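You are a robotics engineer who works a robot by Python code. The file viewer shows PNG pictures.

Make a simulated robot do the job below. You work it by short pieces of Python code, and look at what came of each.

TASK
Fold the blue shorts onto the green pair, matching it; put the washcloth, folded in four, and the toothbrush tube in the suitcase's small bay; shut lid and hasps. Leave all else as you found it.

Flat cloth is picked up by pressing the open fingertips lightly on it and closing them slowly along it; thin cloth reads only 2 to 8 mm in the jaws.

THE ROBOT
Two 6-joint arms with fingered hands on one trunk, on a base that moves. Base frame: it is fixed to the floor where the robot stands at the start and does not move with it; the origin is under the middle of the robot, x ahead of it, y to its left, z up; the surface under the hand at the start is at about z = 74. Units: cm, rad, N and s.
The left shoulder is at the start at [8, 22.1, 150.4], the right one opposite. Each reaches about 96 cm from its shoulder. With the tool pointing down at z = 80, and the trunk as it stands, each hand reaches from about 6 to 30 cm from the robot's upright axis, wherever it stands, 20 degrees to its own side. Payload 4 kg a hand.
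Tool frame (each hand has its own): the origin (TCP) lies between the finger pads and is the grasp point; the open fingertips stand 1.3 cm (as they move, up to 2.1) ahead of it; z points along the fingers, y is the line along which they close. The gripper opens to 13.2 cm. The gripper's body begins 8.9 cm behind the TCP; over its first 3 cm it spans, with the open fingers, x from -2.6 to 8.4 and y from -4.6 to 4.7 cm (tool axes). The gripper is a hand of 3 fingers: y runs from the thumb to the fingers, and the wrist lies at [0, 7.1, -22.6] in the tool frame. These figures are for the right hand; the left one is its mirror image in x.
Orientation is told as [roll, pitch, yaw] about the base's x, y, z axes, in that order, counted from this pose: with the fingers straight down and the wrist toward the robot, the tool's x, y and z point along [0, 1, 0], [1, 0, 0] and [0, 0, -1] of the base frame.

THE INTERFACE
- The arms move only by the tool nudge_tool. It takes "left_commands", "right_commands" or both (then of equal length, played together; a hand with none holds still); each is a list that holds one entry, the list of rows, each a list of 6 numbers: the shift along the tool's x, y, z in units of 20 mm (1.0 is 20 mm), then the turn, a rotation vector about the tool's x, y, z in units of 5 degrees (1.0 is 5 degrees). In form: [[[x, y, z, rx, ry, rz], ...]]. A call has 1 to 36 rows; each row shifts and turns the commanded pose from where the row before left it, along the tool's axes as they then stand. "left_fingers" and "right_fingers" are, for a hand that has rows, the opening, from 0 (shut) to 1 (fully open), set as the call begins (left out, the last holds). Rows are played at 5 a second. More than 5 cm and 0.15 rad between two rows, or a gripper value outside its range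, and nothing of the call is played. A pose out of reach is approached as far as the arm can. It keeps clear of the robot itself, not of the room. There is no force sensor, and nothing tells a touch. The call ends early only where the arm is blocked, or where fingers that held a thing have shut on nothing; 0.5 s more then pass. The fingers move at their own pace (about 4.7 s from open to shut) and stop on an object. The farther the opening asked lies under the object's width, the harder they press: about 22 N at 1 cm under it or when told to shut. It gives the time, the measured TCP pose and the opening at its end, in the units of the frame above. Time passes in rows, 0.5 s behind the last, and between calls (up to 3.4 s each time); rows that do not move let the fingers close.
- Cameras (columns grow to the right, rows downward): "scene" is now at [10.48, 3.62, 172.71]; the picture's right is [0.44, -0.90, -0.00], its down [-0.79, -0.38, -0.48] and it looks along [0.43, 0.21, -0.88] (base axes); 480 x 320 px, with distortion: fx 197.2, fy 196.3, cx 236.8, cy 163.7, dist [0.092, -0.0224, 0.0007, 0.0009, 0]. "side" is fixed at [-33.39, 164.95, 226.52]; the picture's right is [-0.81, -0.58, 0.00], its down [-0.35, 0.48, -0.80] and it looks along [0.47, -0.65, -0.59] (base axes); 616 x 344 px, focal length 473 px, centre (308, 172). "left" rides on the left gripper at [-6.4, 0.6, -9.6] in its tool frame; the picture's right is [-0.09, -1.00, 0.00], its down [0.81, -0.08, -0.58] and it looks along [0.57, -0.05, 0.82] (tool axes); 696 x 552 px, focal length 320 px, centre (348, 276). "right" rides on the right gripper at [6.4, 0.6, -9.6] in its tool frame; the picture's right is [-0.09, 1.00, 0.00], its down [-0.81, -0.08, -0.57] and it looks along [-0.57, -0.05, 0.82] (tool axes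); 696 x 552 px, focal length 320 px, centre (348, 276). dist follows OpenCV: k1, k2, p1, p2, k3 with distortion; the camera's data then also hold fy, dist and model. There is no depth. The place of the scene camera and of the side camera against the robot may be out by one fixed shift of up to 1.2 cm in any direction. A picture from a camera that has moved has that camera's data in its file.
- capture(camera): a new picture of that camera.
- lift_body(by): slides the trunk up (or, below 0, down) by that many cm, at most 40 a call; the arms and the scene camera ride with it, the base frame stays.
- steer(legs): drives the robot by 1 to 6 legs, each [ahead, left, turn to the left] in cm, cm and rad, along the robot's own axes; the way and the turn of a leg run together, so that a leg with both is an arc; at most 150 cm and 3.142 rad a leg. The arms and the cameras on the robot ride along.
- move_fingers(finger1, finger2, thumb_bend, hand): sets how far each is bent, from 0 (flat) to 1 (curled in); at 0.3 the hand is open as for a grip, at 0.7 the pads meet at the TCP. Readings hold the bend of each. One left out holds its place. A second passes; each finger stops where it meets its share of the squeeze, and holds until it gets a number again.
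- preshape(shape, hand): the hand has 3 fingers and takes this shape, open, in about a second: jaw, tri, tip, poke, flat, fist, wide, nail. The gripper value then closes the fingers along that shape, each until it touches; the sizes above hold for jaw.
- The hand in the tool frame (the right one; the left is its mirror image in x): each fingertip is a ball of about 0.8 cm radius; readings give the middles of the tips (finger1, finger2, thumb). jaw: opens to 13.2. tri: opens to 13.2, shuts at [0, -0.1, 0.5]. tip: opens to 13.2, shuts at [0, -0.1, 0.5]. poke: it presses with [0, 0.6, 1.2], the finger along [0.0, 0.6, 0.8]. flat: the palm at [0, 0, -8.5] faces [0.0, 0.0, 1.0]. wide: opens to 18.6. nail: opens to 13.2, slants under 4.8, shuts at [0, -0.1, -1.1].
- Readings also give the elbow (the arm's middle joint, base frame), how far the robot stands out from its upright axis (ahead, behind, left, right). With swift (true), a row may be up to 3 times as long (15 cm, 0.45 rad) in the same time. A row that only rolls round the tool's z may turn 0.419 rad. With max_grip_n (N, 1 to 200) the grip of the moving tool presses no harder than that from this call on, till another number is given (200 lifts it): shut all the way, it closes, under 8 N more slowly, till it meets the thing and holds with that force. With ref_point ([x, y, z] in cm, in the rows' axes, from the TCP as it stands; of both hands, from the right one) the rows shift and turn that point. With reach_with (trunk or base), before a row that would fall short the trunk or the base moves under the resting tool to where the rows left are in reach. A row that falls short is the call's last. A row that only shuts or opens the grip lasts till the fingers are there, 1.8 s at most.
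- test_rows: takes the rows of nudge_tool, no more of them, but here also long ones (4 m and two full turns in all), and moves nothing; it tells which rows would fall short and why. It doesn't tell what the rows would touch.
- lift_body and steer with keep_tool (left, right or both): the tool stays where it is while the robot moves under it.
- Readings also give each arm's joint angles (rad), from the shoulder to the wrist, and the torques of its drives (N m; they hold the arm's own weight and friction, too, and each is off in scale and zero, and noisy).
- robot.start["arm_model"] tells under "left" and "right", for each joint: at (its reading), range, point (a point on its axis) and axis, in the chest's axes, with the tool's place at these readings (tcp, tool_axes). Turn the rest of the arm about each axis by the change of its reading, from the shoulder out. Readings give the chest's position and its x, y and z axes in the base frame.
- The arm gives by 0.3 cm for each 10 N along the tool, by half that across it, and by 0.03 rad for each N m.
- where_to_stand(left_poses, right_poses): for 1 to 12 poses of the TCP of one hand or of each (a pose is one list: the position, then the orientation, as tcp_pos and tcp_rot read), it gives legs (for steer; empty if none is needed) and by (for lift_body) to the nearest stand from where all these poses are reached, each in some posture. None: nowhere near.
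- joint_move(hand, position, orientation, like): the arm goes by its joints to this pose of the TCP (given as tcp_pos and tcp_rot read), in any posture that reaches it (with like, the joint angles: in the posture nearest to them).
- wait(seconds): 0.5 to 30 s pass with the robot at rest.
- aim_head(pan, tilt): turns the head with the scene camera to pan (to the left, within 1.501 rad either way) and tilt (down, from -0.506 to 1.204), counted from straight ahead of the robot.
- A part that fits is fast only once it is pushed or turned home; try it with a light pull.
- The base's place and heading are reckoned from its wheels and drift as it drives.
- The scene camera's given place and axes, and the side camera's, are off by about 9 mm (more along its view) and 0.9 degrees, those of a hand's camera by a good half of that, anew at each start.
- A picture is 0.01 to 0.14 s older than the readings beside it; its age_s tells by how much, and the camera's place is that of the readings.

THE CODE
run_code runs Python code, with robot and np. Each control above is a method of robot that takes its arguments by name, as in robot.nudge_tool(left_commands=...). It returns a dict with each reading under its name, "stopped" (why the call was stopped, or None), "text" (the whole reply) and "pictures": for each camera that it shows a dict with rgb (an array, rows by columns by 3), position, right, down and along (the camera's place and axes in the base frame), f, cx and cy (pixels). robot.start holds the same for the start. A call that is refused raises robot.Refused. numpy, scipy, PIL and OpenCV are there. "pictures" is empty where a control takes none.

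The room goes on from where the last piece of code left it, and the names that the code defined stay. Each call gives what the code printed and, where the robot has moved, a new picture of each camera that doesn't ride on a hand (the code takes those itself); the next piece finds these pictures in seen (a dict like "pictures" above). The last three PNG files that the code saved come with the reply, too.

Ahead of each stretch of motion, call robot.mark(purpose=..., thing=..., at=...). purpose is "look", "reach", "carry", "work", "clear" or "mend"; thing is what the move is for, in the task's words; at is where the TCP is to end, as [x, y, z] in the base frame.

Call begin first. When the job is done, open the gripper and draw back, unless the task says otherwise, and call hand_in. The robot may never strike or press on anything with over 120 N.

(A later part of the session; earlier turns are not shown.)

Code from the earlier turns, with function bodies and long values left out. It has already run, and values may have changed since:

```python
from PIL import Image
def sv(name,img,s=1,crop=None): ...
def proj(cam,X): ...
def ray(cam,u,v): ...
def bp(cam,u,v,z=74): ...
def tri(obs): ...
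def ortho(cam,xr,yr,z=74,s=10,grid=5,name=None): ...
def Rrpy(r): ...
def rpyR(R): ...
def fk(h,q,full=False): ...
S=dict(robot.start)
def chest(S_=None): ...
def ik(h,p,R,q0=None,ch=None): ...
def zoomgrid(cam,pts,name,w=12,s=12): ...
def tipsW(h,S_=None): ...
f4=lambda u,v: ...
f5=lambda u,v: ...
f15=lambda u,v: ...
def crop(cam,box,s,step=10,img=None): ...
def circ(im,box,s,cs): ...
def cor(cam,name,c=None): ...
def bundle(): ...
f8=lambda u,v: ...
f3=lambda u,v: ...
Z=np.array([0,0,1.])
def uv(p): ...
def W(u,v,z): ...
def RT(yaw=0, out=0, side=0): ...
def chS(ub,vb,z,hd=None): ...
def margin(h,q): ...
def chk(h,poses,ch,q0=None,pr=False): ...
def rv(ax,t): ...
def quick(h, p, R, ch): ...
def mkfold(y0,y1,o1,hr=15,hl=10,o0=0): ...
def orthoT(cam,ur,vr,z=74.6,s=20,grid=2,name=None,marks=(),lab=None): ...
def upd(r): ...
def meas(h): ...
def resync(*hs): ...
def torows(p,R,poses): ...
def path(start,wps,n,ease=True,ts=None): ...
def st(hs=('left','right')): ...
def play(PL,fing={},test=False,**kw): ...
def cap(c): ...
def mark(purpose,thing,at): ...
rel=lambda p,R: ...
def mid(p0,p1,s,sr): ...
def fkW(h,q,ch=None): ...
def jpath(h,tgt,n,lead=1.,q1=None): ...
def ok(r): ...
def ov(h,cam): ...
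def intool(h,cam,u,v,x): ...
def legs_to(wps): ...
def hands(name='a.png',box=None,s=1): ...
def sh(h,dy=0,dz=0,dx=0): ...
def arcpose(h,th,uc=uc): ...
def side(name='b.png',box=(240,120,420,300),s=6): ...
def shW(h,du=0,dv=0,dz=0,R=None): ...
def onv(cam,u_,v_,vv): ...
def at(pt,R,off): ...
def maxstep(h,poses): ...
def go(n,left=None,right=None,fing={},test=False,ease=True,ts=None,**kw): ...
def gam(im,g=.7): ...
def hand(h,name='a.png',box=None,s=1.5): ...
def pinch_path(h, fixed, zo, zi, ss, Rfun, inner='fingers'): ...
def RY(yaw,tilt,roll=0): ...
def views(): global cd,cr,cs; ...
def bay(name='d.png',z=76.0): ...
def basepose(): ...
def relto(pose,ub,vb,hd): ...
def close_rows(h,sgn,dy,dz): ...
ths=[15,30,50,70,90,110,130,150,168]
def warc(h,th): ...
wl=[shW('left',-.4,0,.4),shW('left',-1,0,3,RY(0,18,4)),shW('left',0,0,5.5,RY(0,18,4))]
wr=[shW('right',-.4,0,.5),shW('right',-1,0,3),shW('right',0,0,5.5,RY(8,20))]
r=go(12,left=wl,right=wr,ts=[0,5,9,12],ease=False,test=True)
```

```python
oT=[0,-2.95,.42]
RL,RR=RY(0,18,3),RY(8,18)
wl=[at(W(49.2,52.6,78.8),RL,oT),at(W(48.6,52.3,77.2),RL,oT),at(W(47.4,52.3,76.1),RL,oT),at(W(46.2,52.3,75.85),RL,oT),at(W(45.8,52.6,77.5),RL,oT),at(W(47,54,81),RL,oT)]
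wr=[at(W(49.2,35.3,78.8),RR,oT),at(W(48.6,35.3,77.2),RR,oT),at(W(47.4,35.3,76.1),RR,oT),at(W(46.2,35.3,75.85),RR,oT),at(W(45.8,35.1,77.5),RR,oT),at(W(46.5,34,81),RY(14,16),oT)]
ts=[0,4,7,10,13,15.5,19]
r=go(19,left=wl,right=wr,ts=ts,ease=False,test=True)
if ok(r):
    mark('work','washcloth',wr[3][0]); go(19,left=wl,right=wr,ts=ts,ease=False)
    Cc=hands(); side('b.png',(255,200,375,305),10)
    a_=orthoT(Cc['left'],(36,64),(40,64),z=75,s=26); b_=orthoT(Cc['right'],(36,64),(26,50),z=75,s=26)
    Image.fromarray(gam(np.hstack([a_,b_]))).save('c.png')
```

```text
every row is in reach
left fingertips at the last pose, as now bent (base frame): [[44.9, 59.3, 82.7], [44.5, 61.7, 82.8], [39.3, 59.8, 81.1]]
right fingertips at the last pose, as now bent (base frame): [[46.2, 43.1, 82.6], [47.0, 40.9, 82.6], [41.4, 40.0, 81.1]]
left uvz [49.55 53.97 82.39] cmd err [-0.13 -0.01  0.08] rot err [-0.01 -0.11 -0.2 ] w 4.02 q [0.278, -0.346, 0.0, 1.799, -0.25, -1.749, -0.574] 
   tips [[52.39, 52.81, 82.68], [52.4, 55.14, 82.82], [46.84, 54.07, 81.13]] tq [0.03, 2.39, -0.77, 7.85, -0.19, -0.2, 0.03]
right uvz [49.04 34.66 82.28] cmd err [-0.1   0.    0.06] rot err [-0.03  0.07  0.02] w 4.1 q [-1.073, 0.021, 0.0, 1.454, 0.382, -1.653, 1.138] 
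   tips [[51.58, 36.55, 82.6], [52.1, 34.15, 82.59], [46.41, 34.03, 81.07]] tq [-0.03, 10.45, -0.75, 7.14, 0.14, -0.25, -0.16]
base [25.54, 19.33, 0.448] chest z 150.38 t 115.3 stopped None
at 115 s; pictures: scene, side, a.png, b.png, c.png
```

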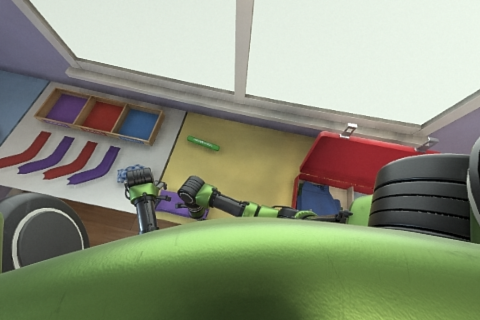

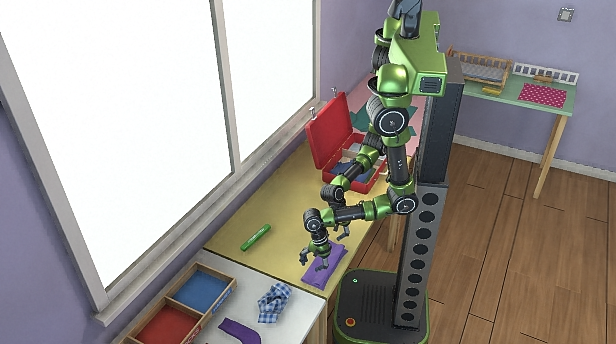

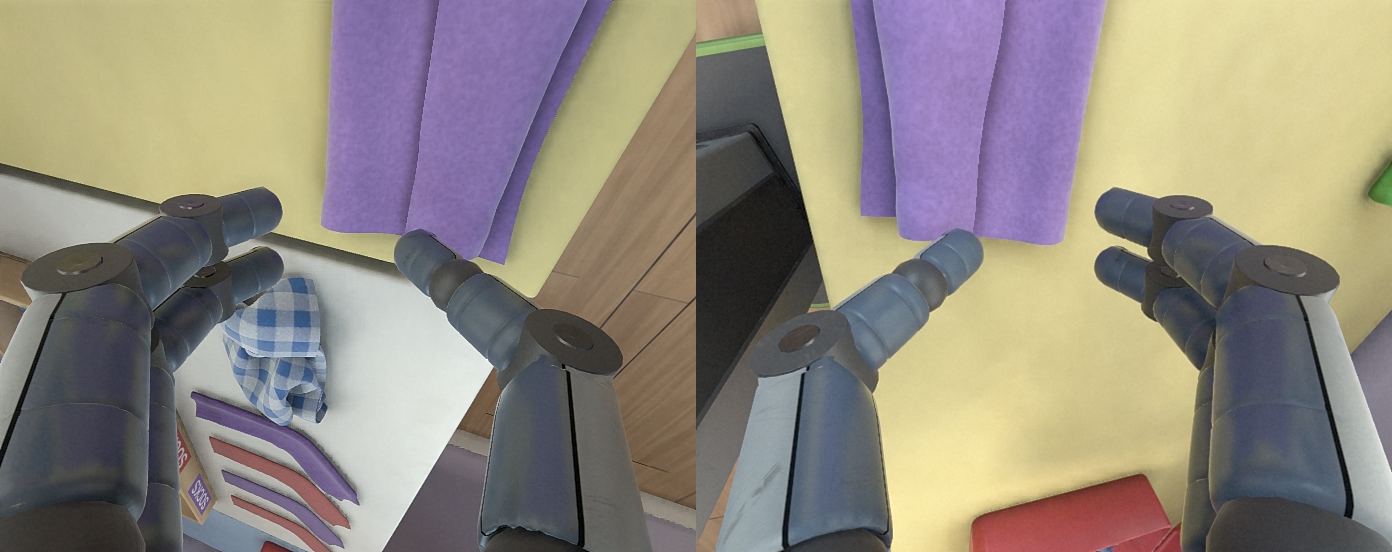

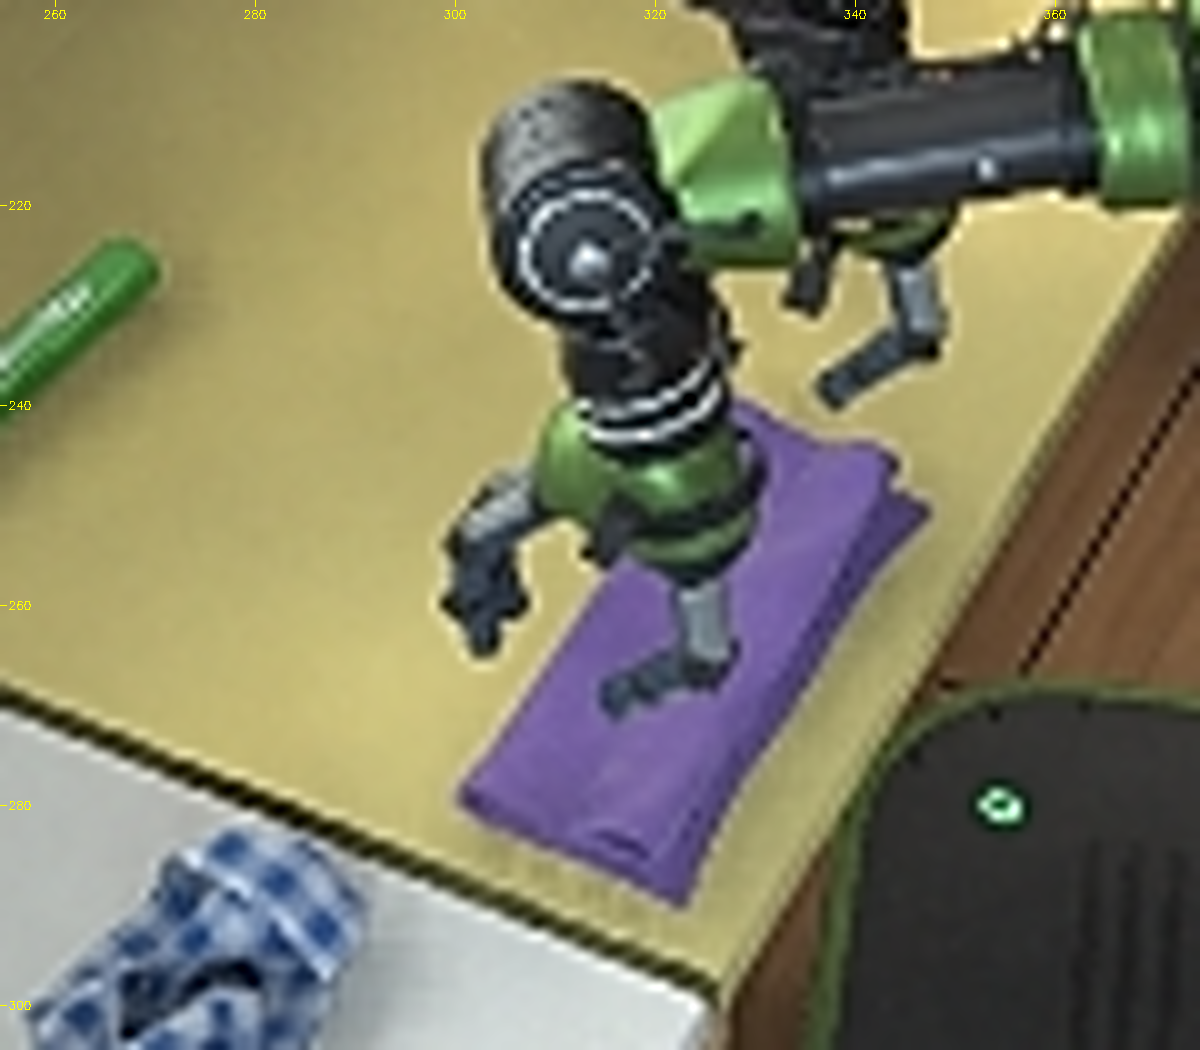

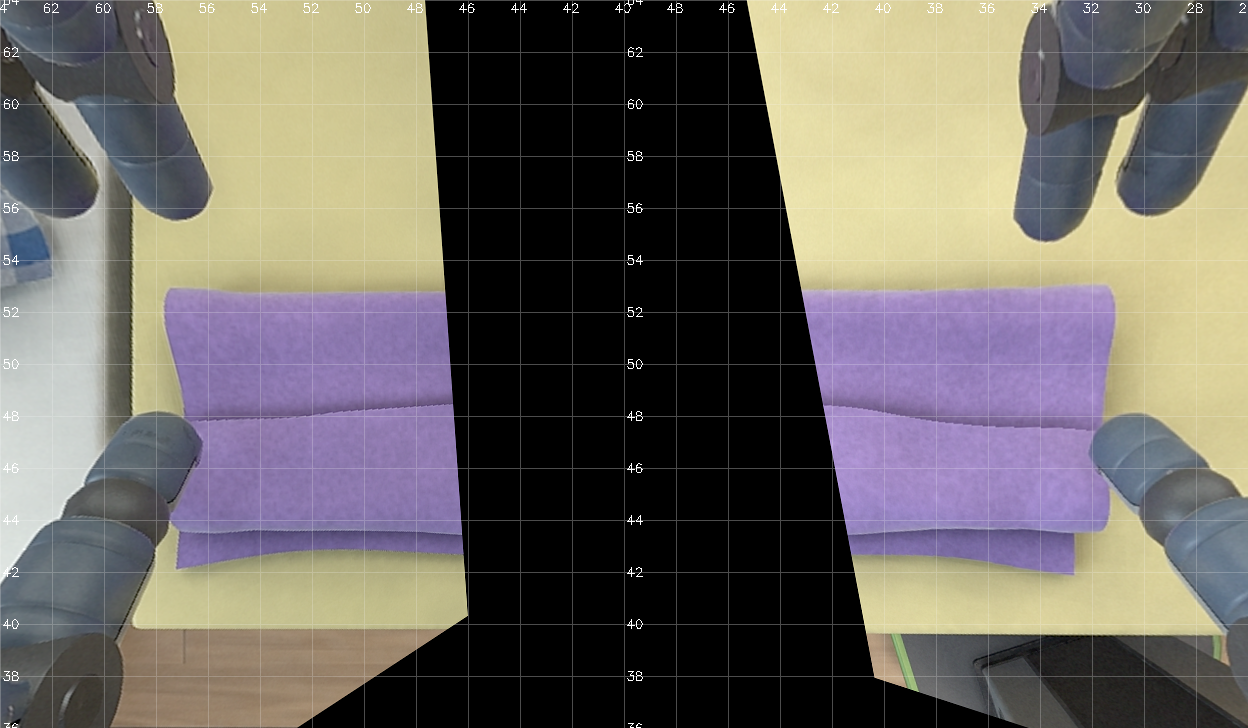

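```python
oT=[0,-3.35,.42]; Rm=RY(0,4.3)
tl,tr_=W(42.78,54.8,75.14),W(42.7,34.6,75.14)
wl=[at(tl+W(.2,0,2.5),RY(0,9),oT),at(tl,Rm,oT)]; wr=[at(tr_+W(.2,0,2.5),RY(3,9),oT),at(tr_,Rm,oT)]
r=go(12,left=wl,right=wr,ts=[0,1,1.9],test=True)
if ok(r):
    mark('mend','washcloth',wr[-1][0]); go(12,left=wl,right=wr,ts=[0,1,1.9],fing={'left':4.9,'right':4.9})
    Cc=hands(box=(120,80,580,400),s=1.5)
```

```text
every row is in reach
left fingertips at the last pose, as now bent (base frame): [[41.2, 59.6, 75.6], [40.9, 62.0, 75.6], [35.4, 60.1, 75.2]]
right fingertips at the last pose, as now bent (base frame): [[43.6, 42.1, 75.6], [43.8, 39.7, 75.6], [38.0, 40.1, 75.2]]
left uvz [46.01 54.78 75.95] cmd err [-0.07 -0.02  0.14] rot err [ 0.2  -0.2  -0.01] w 4.86 q [0.295, -0.216, 0.0, 1.482, -0.349, -1.778, -0.588] 
   tips [[49.27, 53.65, 75.63], [49.28, 55.99, 75.72], [42.8, 54.68, 75.35]] tq [-0.67, 2.76, -1.14, 6.38, -0.15, -0.39, 0.1]
right uvz [45.94 34.64 75.96] cmd err [-0.07  0.04  0.15] rot err [ 0.26 -0.19 -0.  ] w 4.89 q [-1.031, 0.087, 0.0, 1.164, 0.607, -1.435, 1.201] 
   tips [[49.16, 35.86, 75.71], [49.2, 33.41, 75.71], [42.68, 34.66, 75.27]] tq [-0.02, 10.45, 0.47, 4.58, 0.4, -0.05, -0.21]
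base [25.54, 19.33, 0.448] chest z 150.39 t 118.1 stopped None
at 118 s; pictures: scene, side, a.png
```

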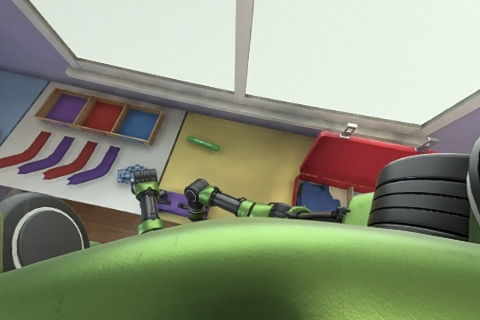

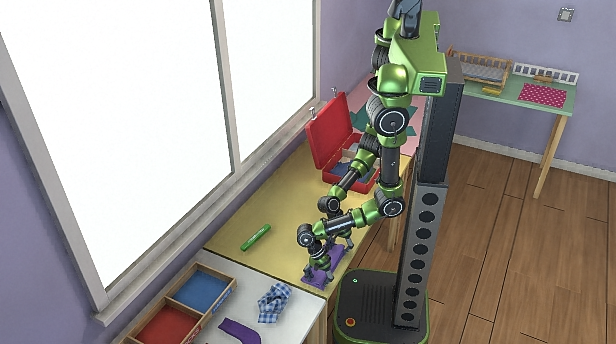

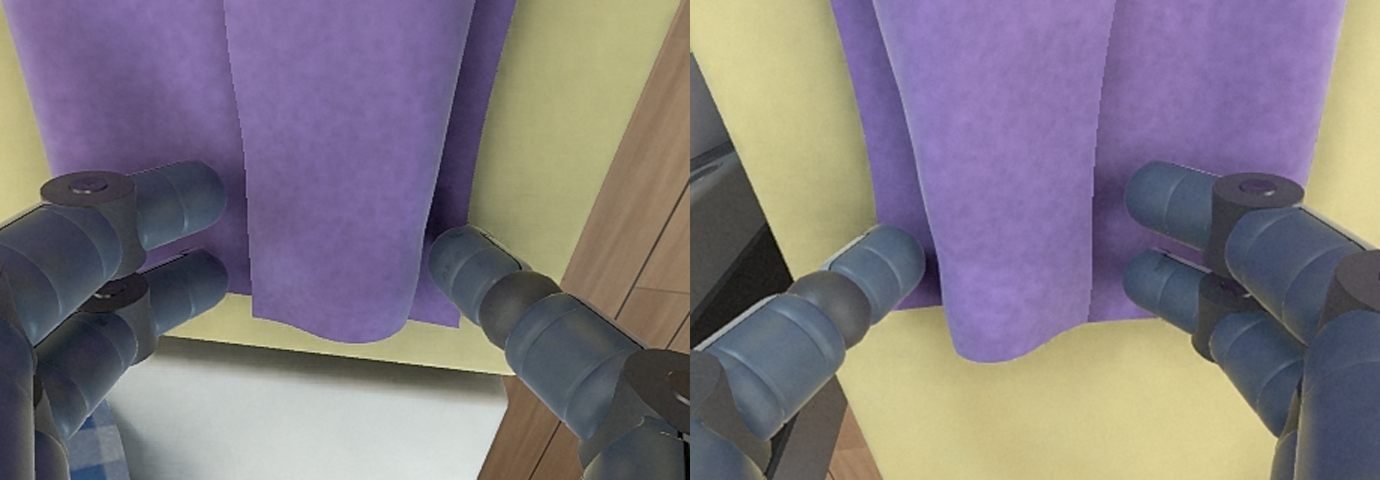

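```python
wl=[shW('left',2.5,0,-.03,RY(0,3))]; wr=[shW('right',2.5,0,-.03,RY(0,3))]
mark('mend','washcloth',wr[-1][0]); go(6,left=wl,right=wr,ease=False,fing={'left':8.3,'right':8.3}); print(S['left_fingertips'],S['right_fingertips'])
Cc=hands()
a_=orthoT(Cc['left'],(36,64),(40,64),z=75,s=26,marks=uv(tipsW('left'))); b_=orthoT(Cc['right'],(36,64),(26,50),z=75,s=26,marks=uv(tipsW('right')))
Image.fromarray(gam(np.hstack([a_,b_]))).save('c.png')
```

```text
left uvz [48.55 54.77 75.85] cmd err [-0.04 -0.03  0.07] rot err [-0.05 -0.51 -0.09] w 8.32 q [0.241, -0.15, 0.0, 1.417, -0.328, -1.815, -0.545] 
   tips [[53.47, 53.56, 75.61], [53.47, 56.0, 75.7], [43.42, 54.77, 75.18]] tq [-0.07, 3.3, -0.53, 7.77, -0.24, -0.31, -0.01]
right uvz [48.42 34.68 75.89] cmd err [-0.09  0.08  0.11] rot err [-0.06 -0.39 -0.03] w 5.91 q [-0.96, 0.117, 0.0, 1.122, 0.607, -1.475, 1.14] 
   tips [[52.08, 35.92, 75.59], [52.04, 33.5, 75.61], [44.39, 34.71, 75.24]] tq [-0.16, 10.02, -0.29, 6.04, 0.3, -0.17, -0.17]
base [25.54, 19.33, 0.448] chest z 150.39 t 119.8 stopped None
[[-1.2, 4.9, 0.54], [1.24, 4.9, 0.45], [-0.01, -5.16, 0.36]] [[1.24, 3.63, 0.51], [-1.18, 3.59, 0.49], [0.02, -4.07, 0.41]]
at 120 s; pictures: scene, side, a.png, c.png
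```

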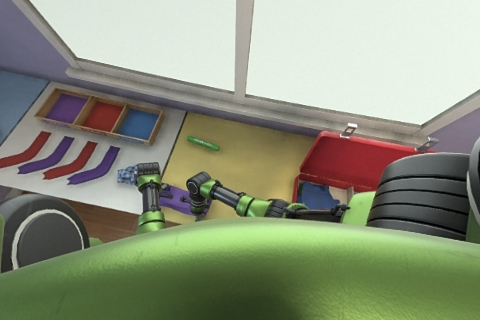

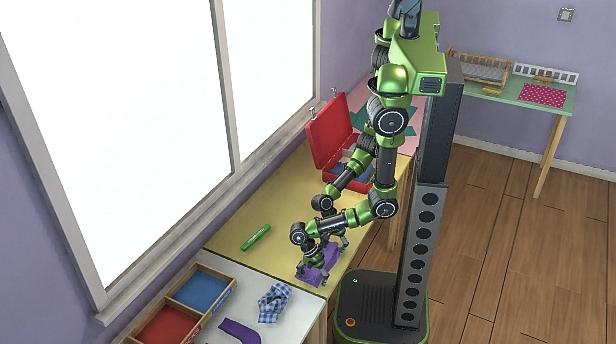

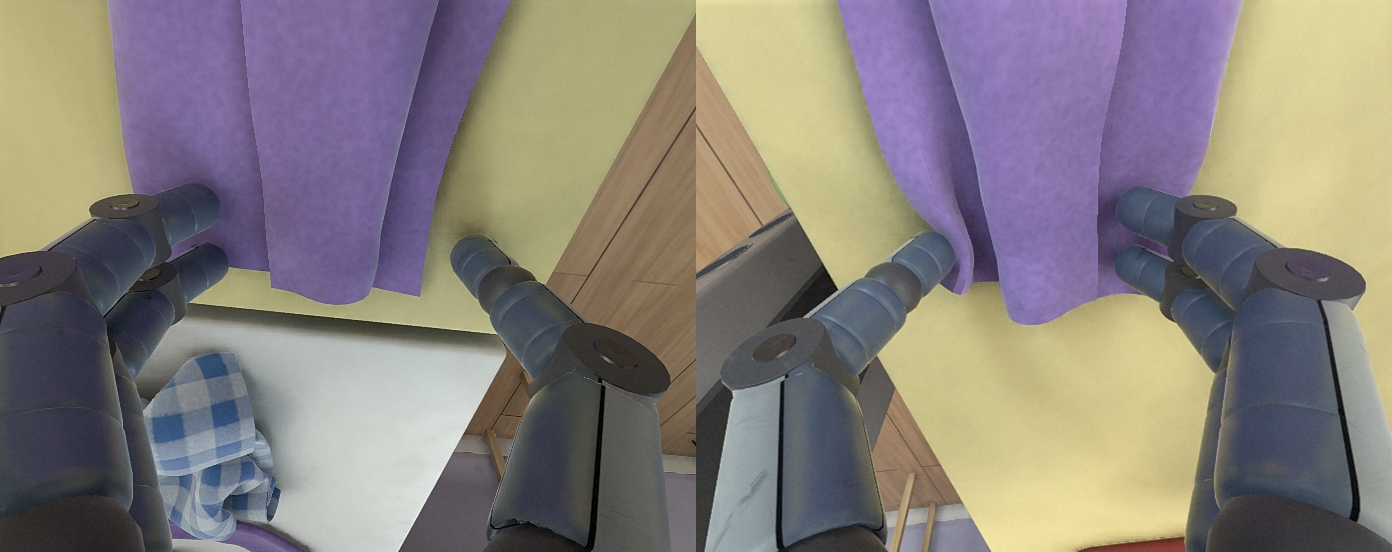

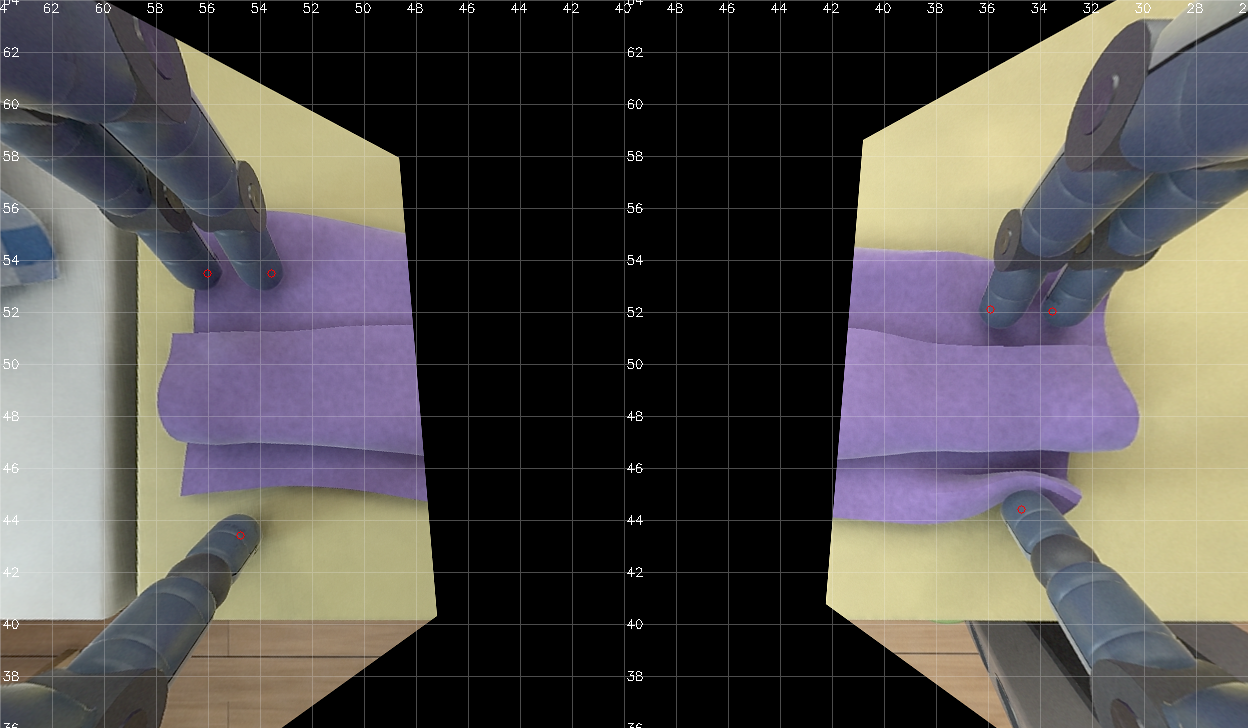

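```python
r=upd(robot.capture(camera='right')); st(); print(S['right_fingertips'],S['right_bend'])
def wash(z=75):
    global Cc
    Cc=hands(); side('b.png',(255,200,375,305),10)
    a_=orthoT(Cc['left'],(36,64),(40,64),z=z,s=26,marks=uv(tipsW('left'))); b_=orthoT(Cc['right'],(36,64),(26,50),z=z,s=26,marks=uv(tipsW('right')))
    Image.fromarray(gam(np.hstack([a_,b_]))).save('c.png')
wash()
```

```text
left uvz [48.55 54.77 75.85] cmd err [-0.04 -0.03  0.07] rot err [-0.05 -0.51 -0.09] w 8.32 q [0.241, -0.15, 0.0, 1.417, -0.328, -1.815, -0.545] 
   tips [[53.47, 53.56, 75.61], [53.47, 56.0, 75.7], [43.42, 54.77, 75.18]] tq [-0.07, 3.3, -0.53, 7.77, -0.24, -0.31, -0.01]
right uvz [48.42 34.68 75.89] cmd err [-0.09  0.08  0.11] rot err [-0.06 -0.39 -0.03] w 5.91 q [-0.96, 0.117, 0.0, 1.122, 0.607, -1.475, 1.14] 
   tips [[52.08, 35.92, 75.59], [52.04, 33.5, 75.61], [44.39, 34.71, 75.24]] tq [-0.16, 10.02, -0.29, 6.04, 0.3, -0.17, -0.17]
base [25.54, 19.33, 0.448] chest z 150.39 t 119.8 stopped None
[[1.24, 3.63, 0.51], [-1.18, 3.59, 0.49], [0.02, -4.07, 0.41]] [0.53, 0.53, 0.51]
at 120 s; pictures: a.png, b.png, c.png
```

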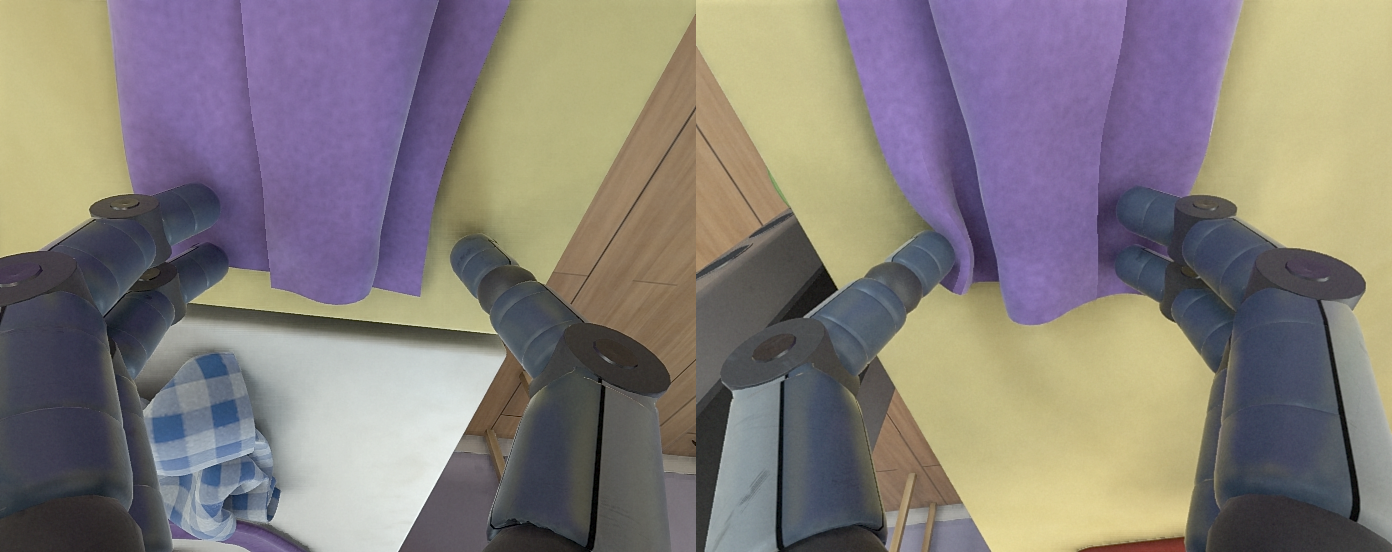

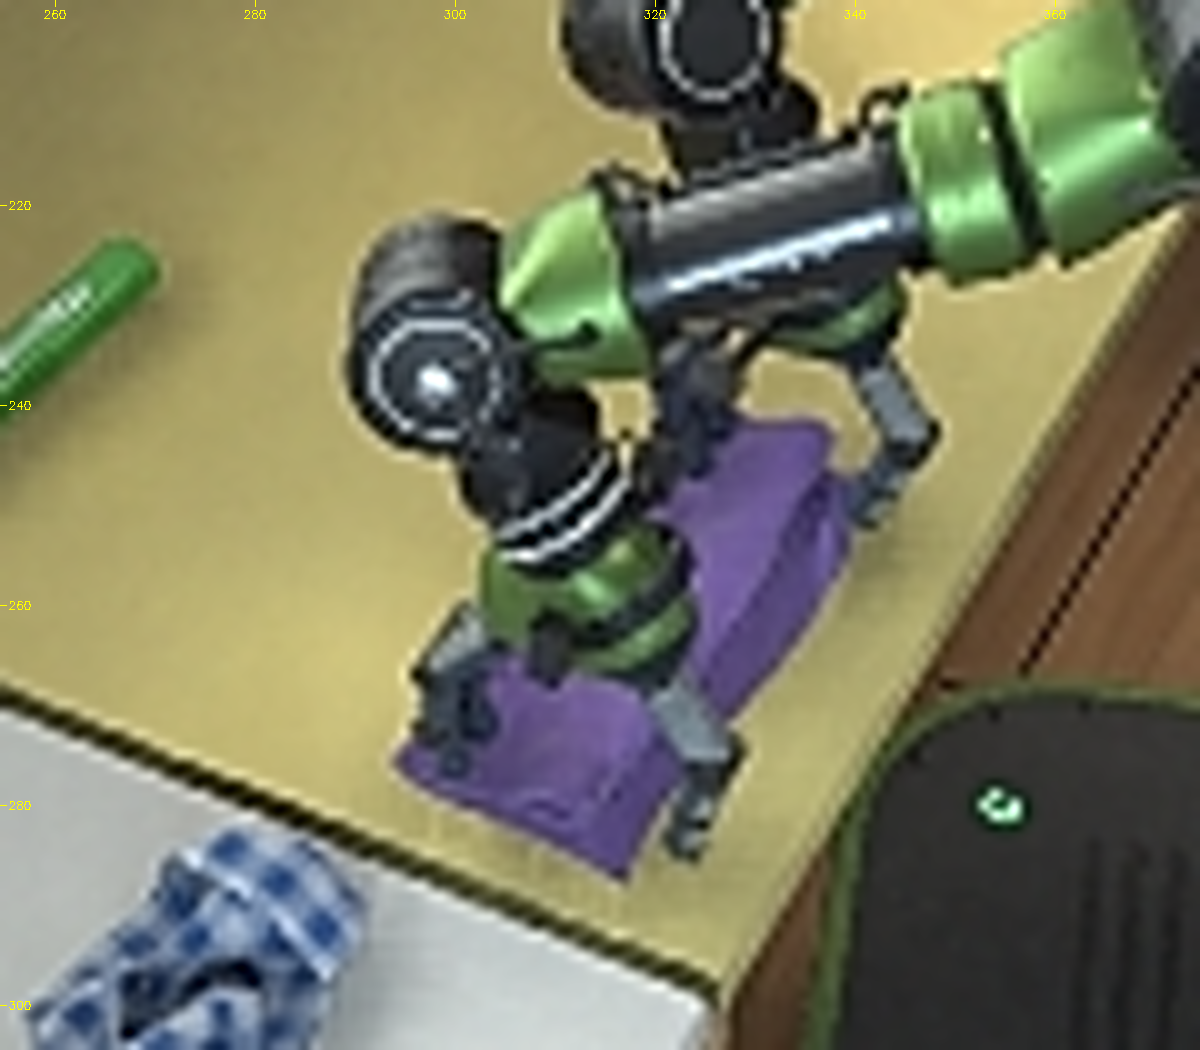

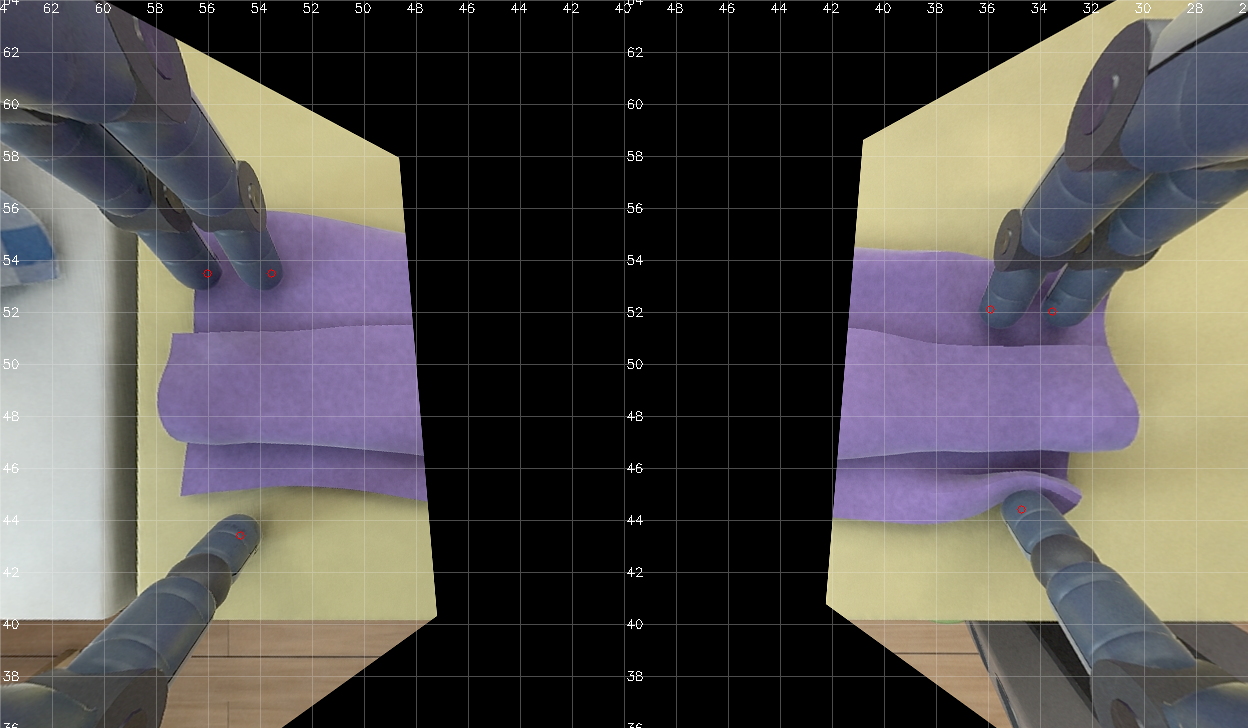

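```python
oT=[0,-3.35,.42]; tl=W(46.15,54.8,75.12)
wl=[at(W(43.6,54.8,76.6),RY(0,6),[0,-4.6,.4]),at(W(45.9,54.8,76.7),RY(0,6),[0,-3.5,.4]),at(tl+Z*.6,RY(0,5.2),oT),at(tl,RY(0,5.2),oT)]
oTr=[0,-4.07,.41]
wr=[at(W(44.3,34.7,75.2),RY(0,9),oTr),at(W(42.6,34.7,75.2),RY(0,9),oTr),at(W(42.6,34.7,76.2),RY(0,8),oTr),at(W(43.6,34.7,76.8),RY(0,6),oTr)]
ts=[0,3,8,11,14]
r=go(14,left=wl,right=wr,ts=ts,ease=False,test=True)
if ok(r):
    mark('mend','washcloth',wl[-1][0]); go(14,left=wl,right=wr,ts=ts,ease=False,fing={'left':4.9,'right':5.9}); wash()
```

```text
every row is in reach
left fingertips at the last pose, as now bent (base frame): [[46.7, 60.4, 75.8], [46.3, 62.8, 75.8], [36.6, 60.2, 75.0]]
right fingertips at the last pose, as now bent (base frame): [[45.9, 42.5, 77.6], [46.2, 40.1, 77.6], [38.5, 40.3, 76.9]]
left uvz [49.39 54.79 75.95] cmd err [-0.06 -0.01  0.11] rot err [ 0.11  0.   -0.07] w 4.86 q [0.237, -0.15, 0.0, 1.424, -0.312, -1.796, -0.538] 
   tips [[52.77, 53.59, 75.82], [52.64, 55.9, 75.72], [46.13, 54.87, 75.21]] tq [0.22, 3.92, -0.35, 5.64, 0.02, -0.31, -0.07]
right uvz [47.56 34.7  77.66] cmd err [-0.05  0.    0.03] rot err [0.28 0.02 0.12] w 5.91 q [-1.007, 0.073, 0.0, 1.239, 0.574, -1.491, 1.215] 
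   tips [[51.33, 35.96, 77.5], [51.3, 33.53, 77.58], [43.66, 34.73, 76.88]] tq [0.71, 11.06, 0.18, 5.95, 0.37, -0.12, -0.17]
base [25.54, 19.33, 0.448] chest z 150.39 t 123.2 stopped None
at 123 s; pictures: scene, side, a.png, b.png, c.png
```

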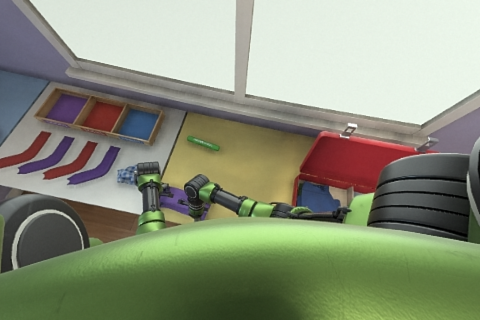

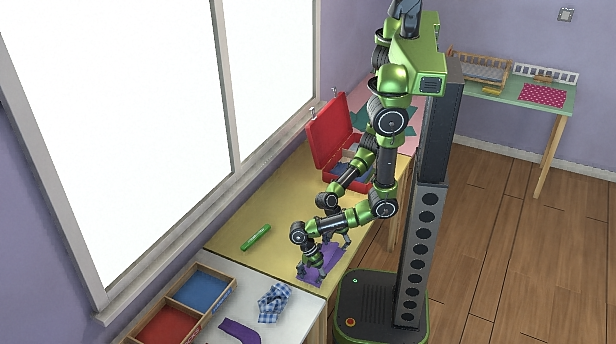

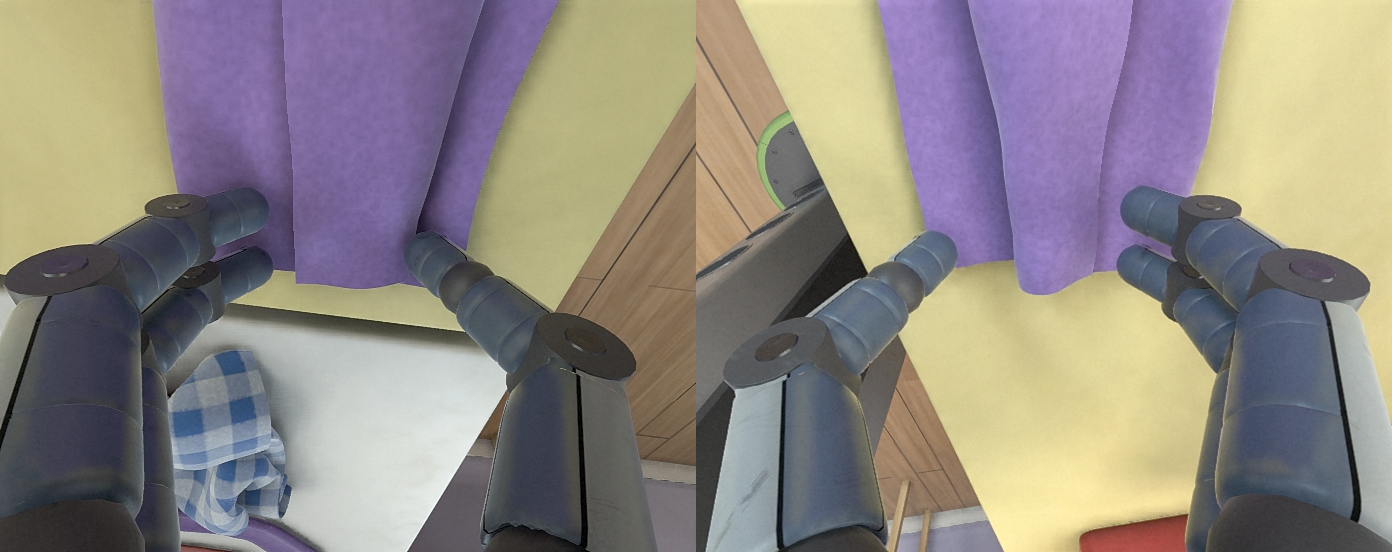

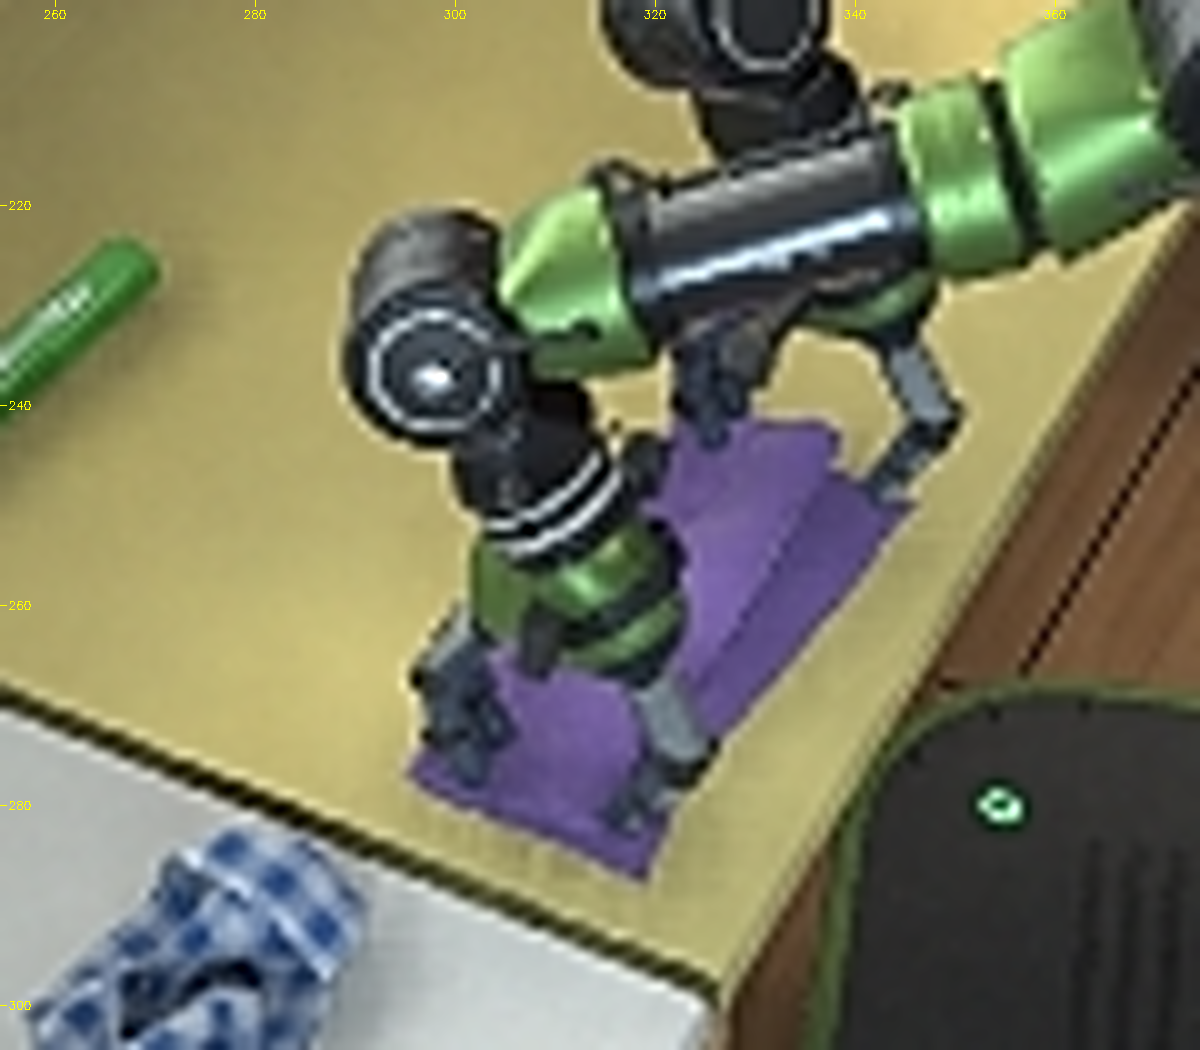

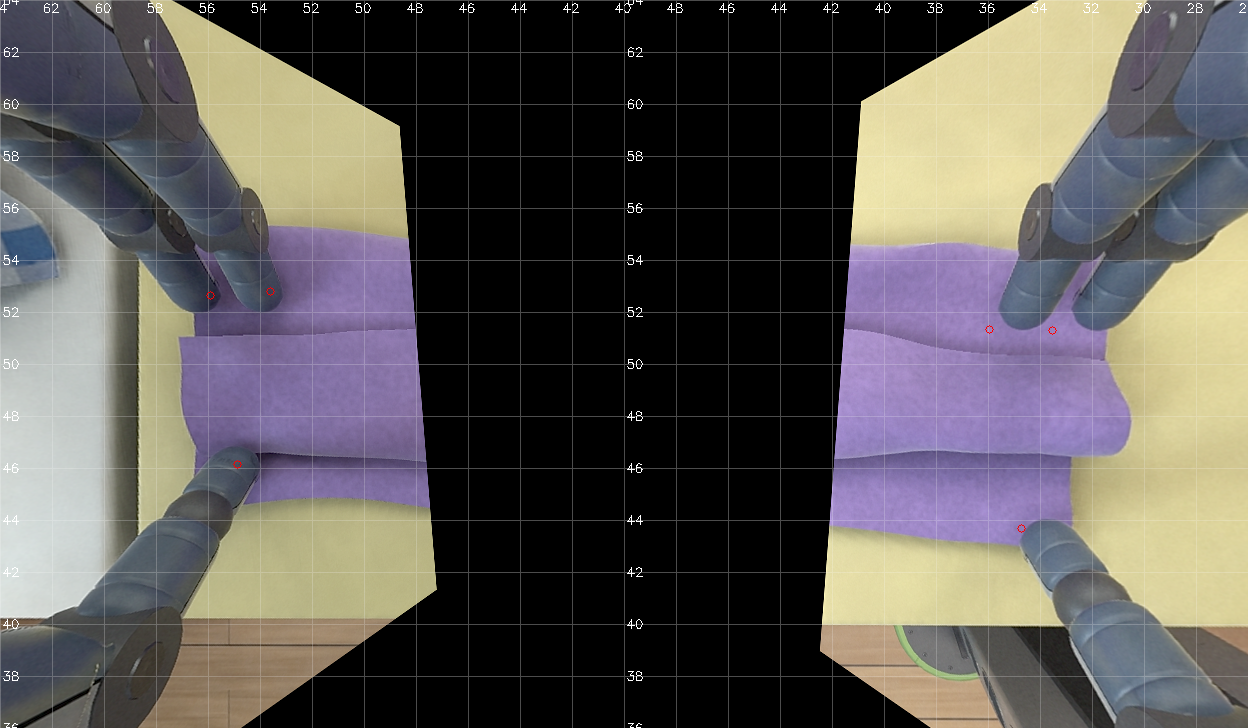

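```python
tl=W(46.15,54.8,75.1)
poses=[at(tl,RY(0,np.degrees(np.arcsin((.48+.1)/(2*y)))),[0,-y,.42]) for y in [3.35,3.6,3.9,4.2,4.5,4.75,4.75]]
mark('mend','washcloth',poses[-1][0]); play({'left':poses},fing={'left':7.7}); print(S['left_fingertips']); wash()
```

```text
left uvz [50.78 54.81 75.87] cmd err [-0.08  0.01  0.06] rot err [-0.11 -0.01 -0.03] w 4.37 q [0.206, -0.099, 0.0, 1.368, -0.309, -1.827, -0.511] 
   tips [[53.53, 53.65, 75.57], [53.68, 56.03, 75.6], [47.71, 54.88, 75.31]] tq [-0.12, 4.71, -0.64, 7.27, -0.18, -0.4, 0.02]
base [25.54, 19.33, 0.448] chest z 150.38 t 125.1 stopped None
[[-1.16, 2.73, 0.47], [1.22, 2.88, 0.44], [0.07, -3.1, 0.37]]
at 125 s; pictures: scene, side, a.png, b.png, c.png
```

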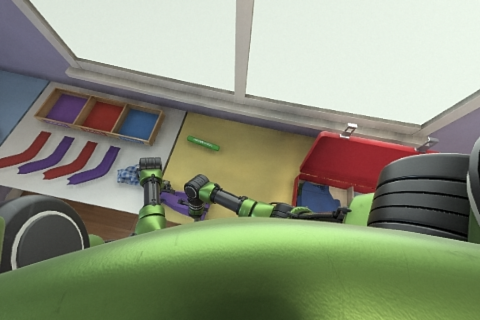

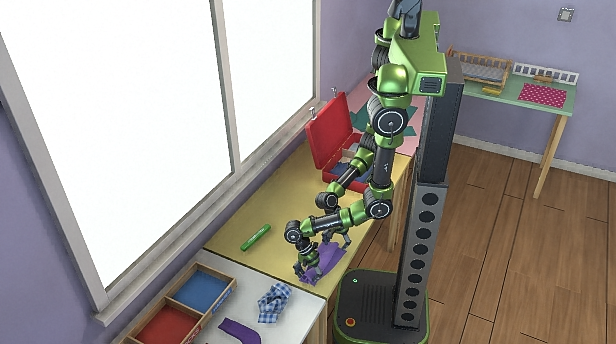

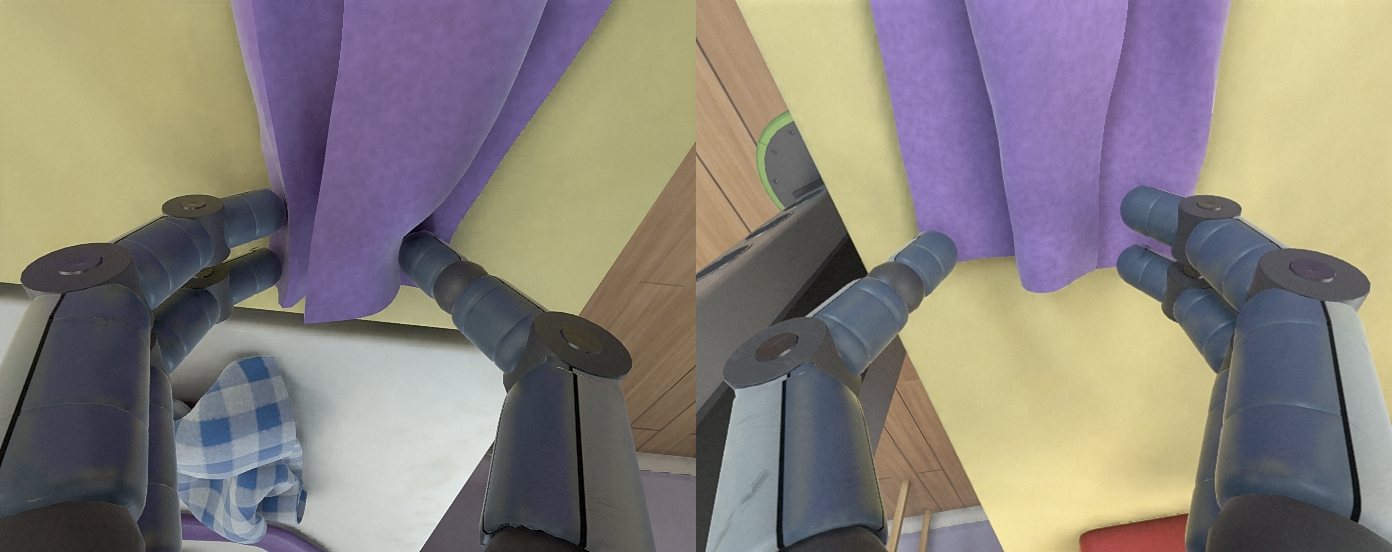

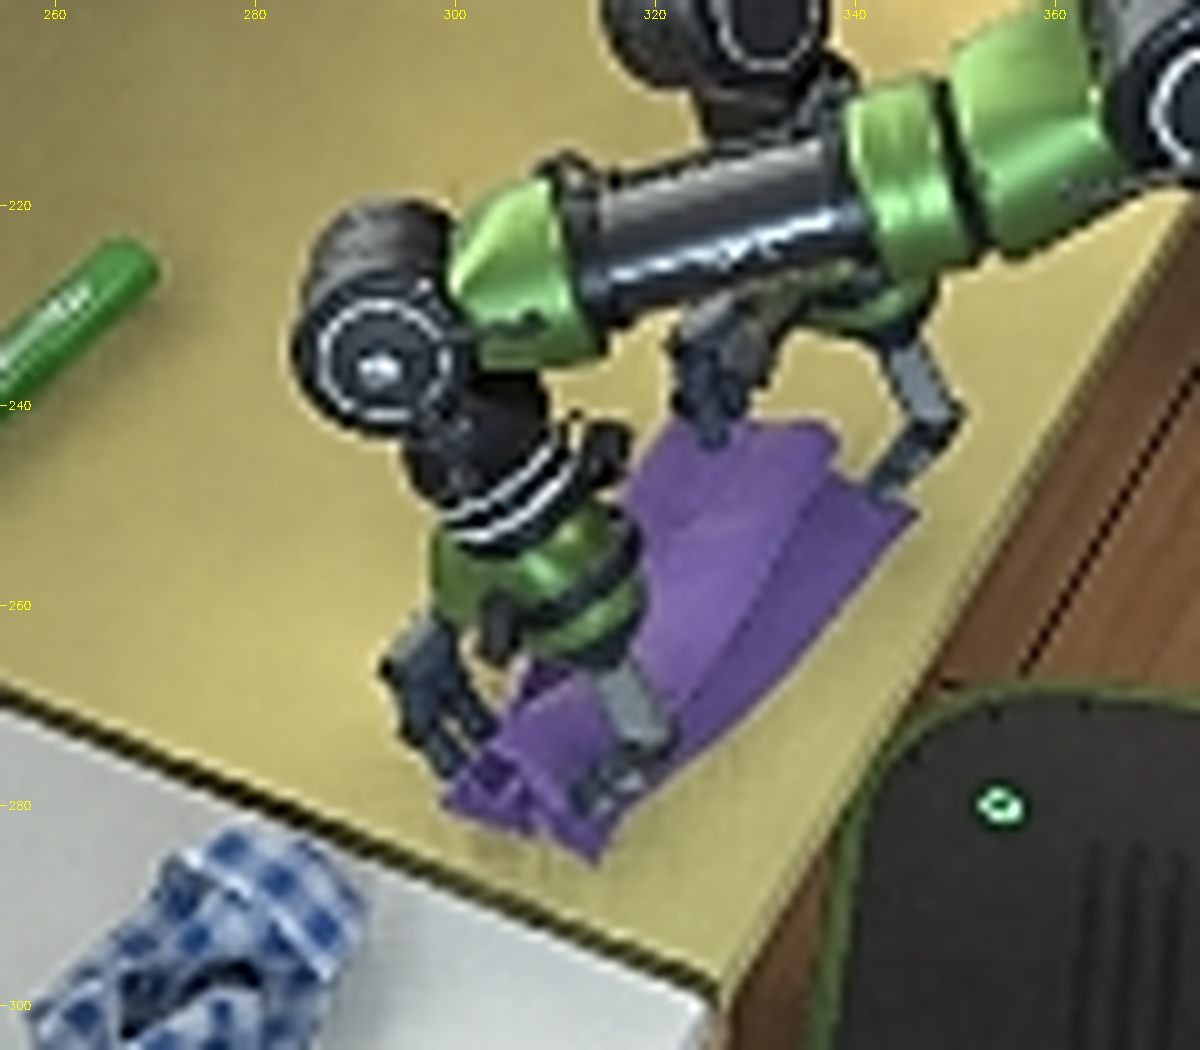

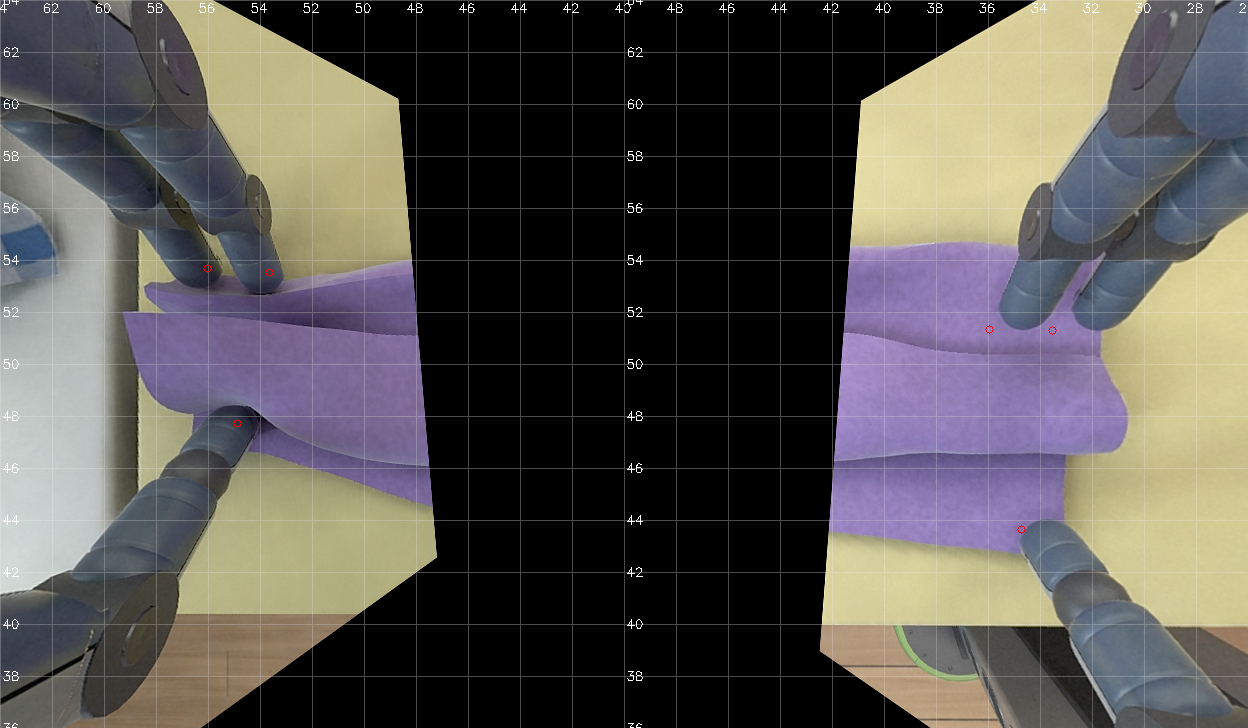

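```python
oT=[0,-3.1,.38]
wl=[at(W(47.7,54.85,75.22),RY(0,12),oT),at(W(45.6,54.85,75.22),RY(0,15),oT),at(W(45.2,54.85,76.6),RY(0,15),oT),at(W(45,54.8,78),RY(0,12),oT)]
ts=[0,3,8,11,13]
r=go(13,left=wl,ts=ts,ease=False,test=True)
if ok(r):
    mark('mend','washcloth',wl[-1][0]); go(13,left=wl,ts=ts,ease=False,fing={'left':5.5}); wash()
```

```text
every row is in reach
left fingertips at the last pose, as now bent (base frame): [[43.0, 59.9, 79.1], [42.9, 62.3, 79.2], [37.3, 60.3, 78.1]]
left uvz [47.87 54.78 79.05] cmd err [-0.08 -0.02  0.03] rot err [-0.11  0.01  0.07] w 5.51 q [0.325, -0.274, 0.0, 1.642, -0.288, -1.763, -0.634] 
   tips [[51.5, 53.56, 79.23], [51.54, 56.01, 79.28], [44.3, 54.83, 77.73]] tq [-0.05, 3.47, -0.5, 7.77, -0.23, -0.35, -0.06]
base [25.54, 19.33, 0.448] chest z 150.38 t 128.2 stopped None
at 128 s; pictures: scene, side, a.png, b.png, c.png
```

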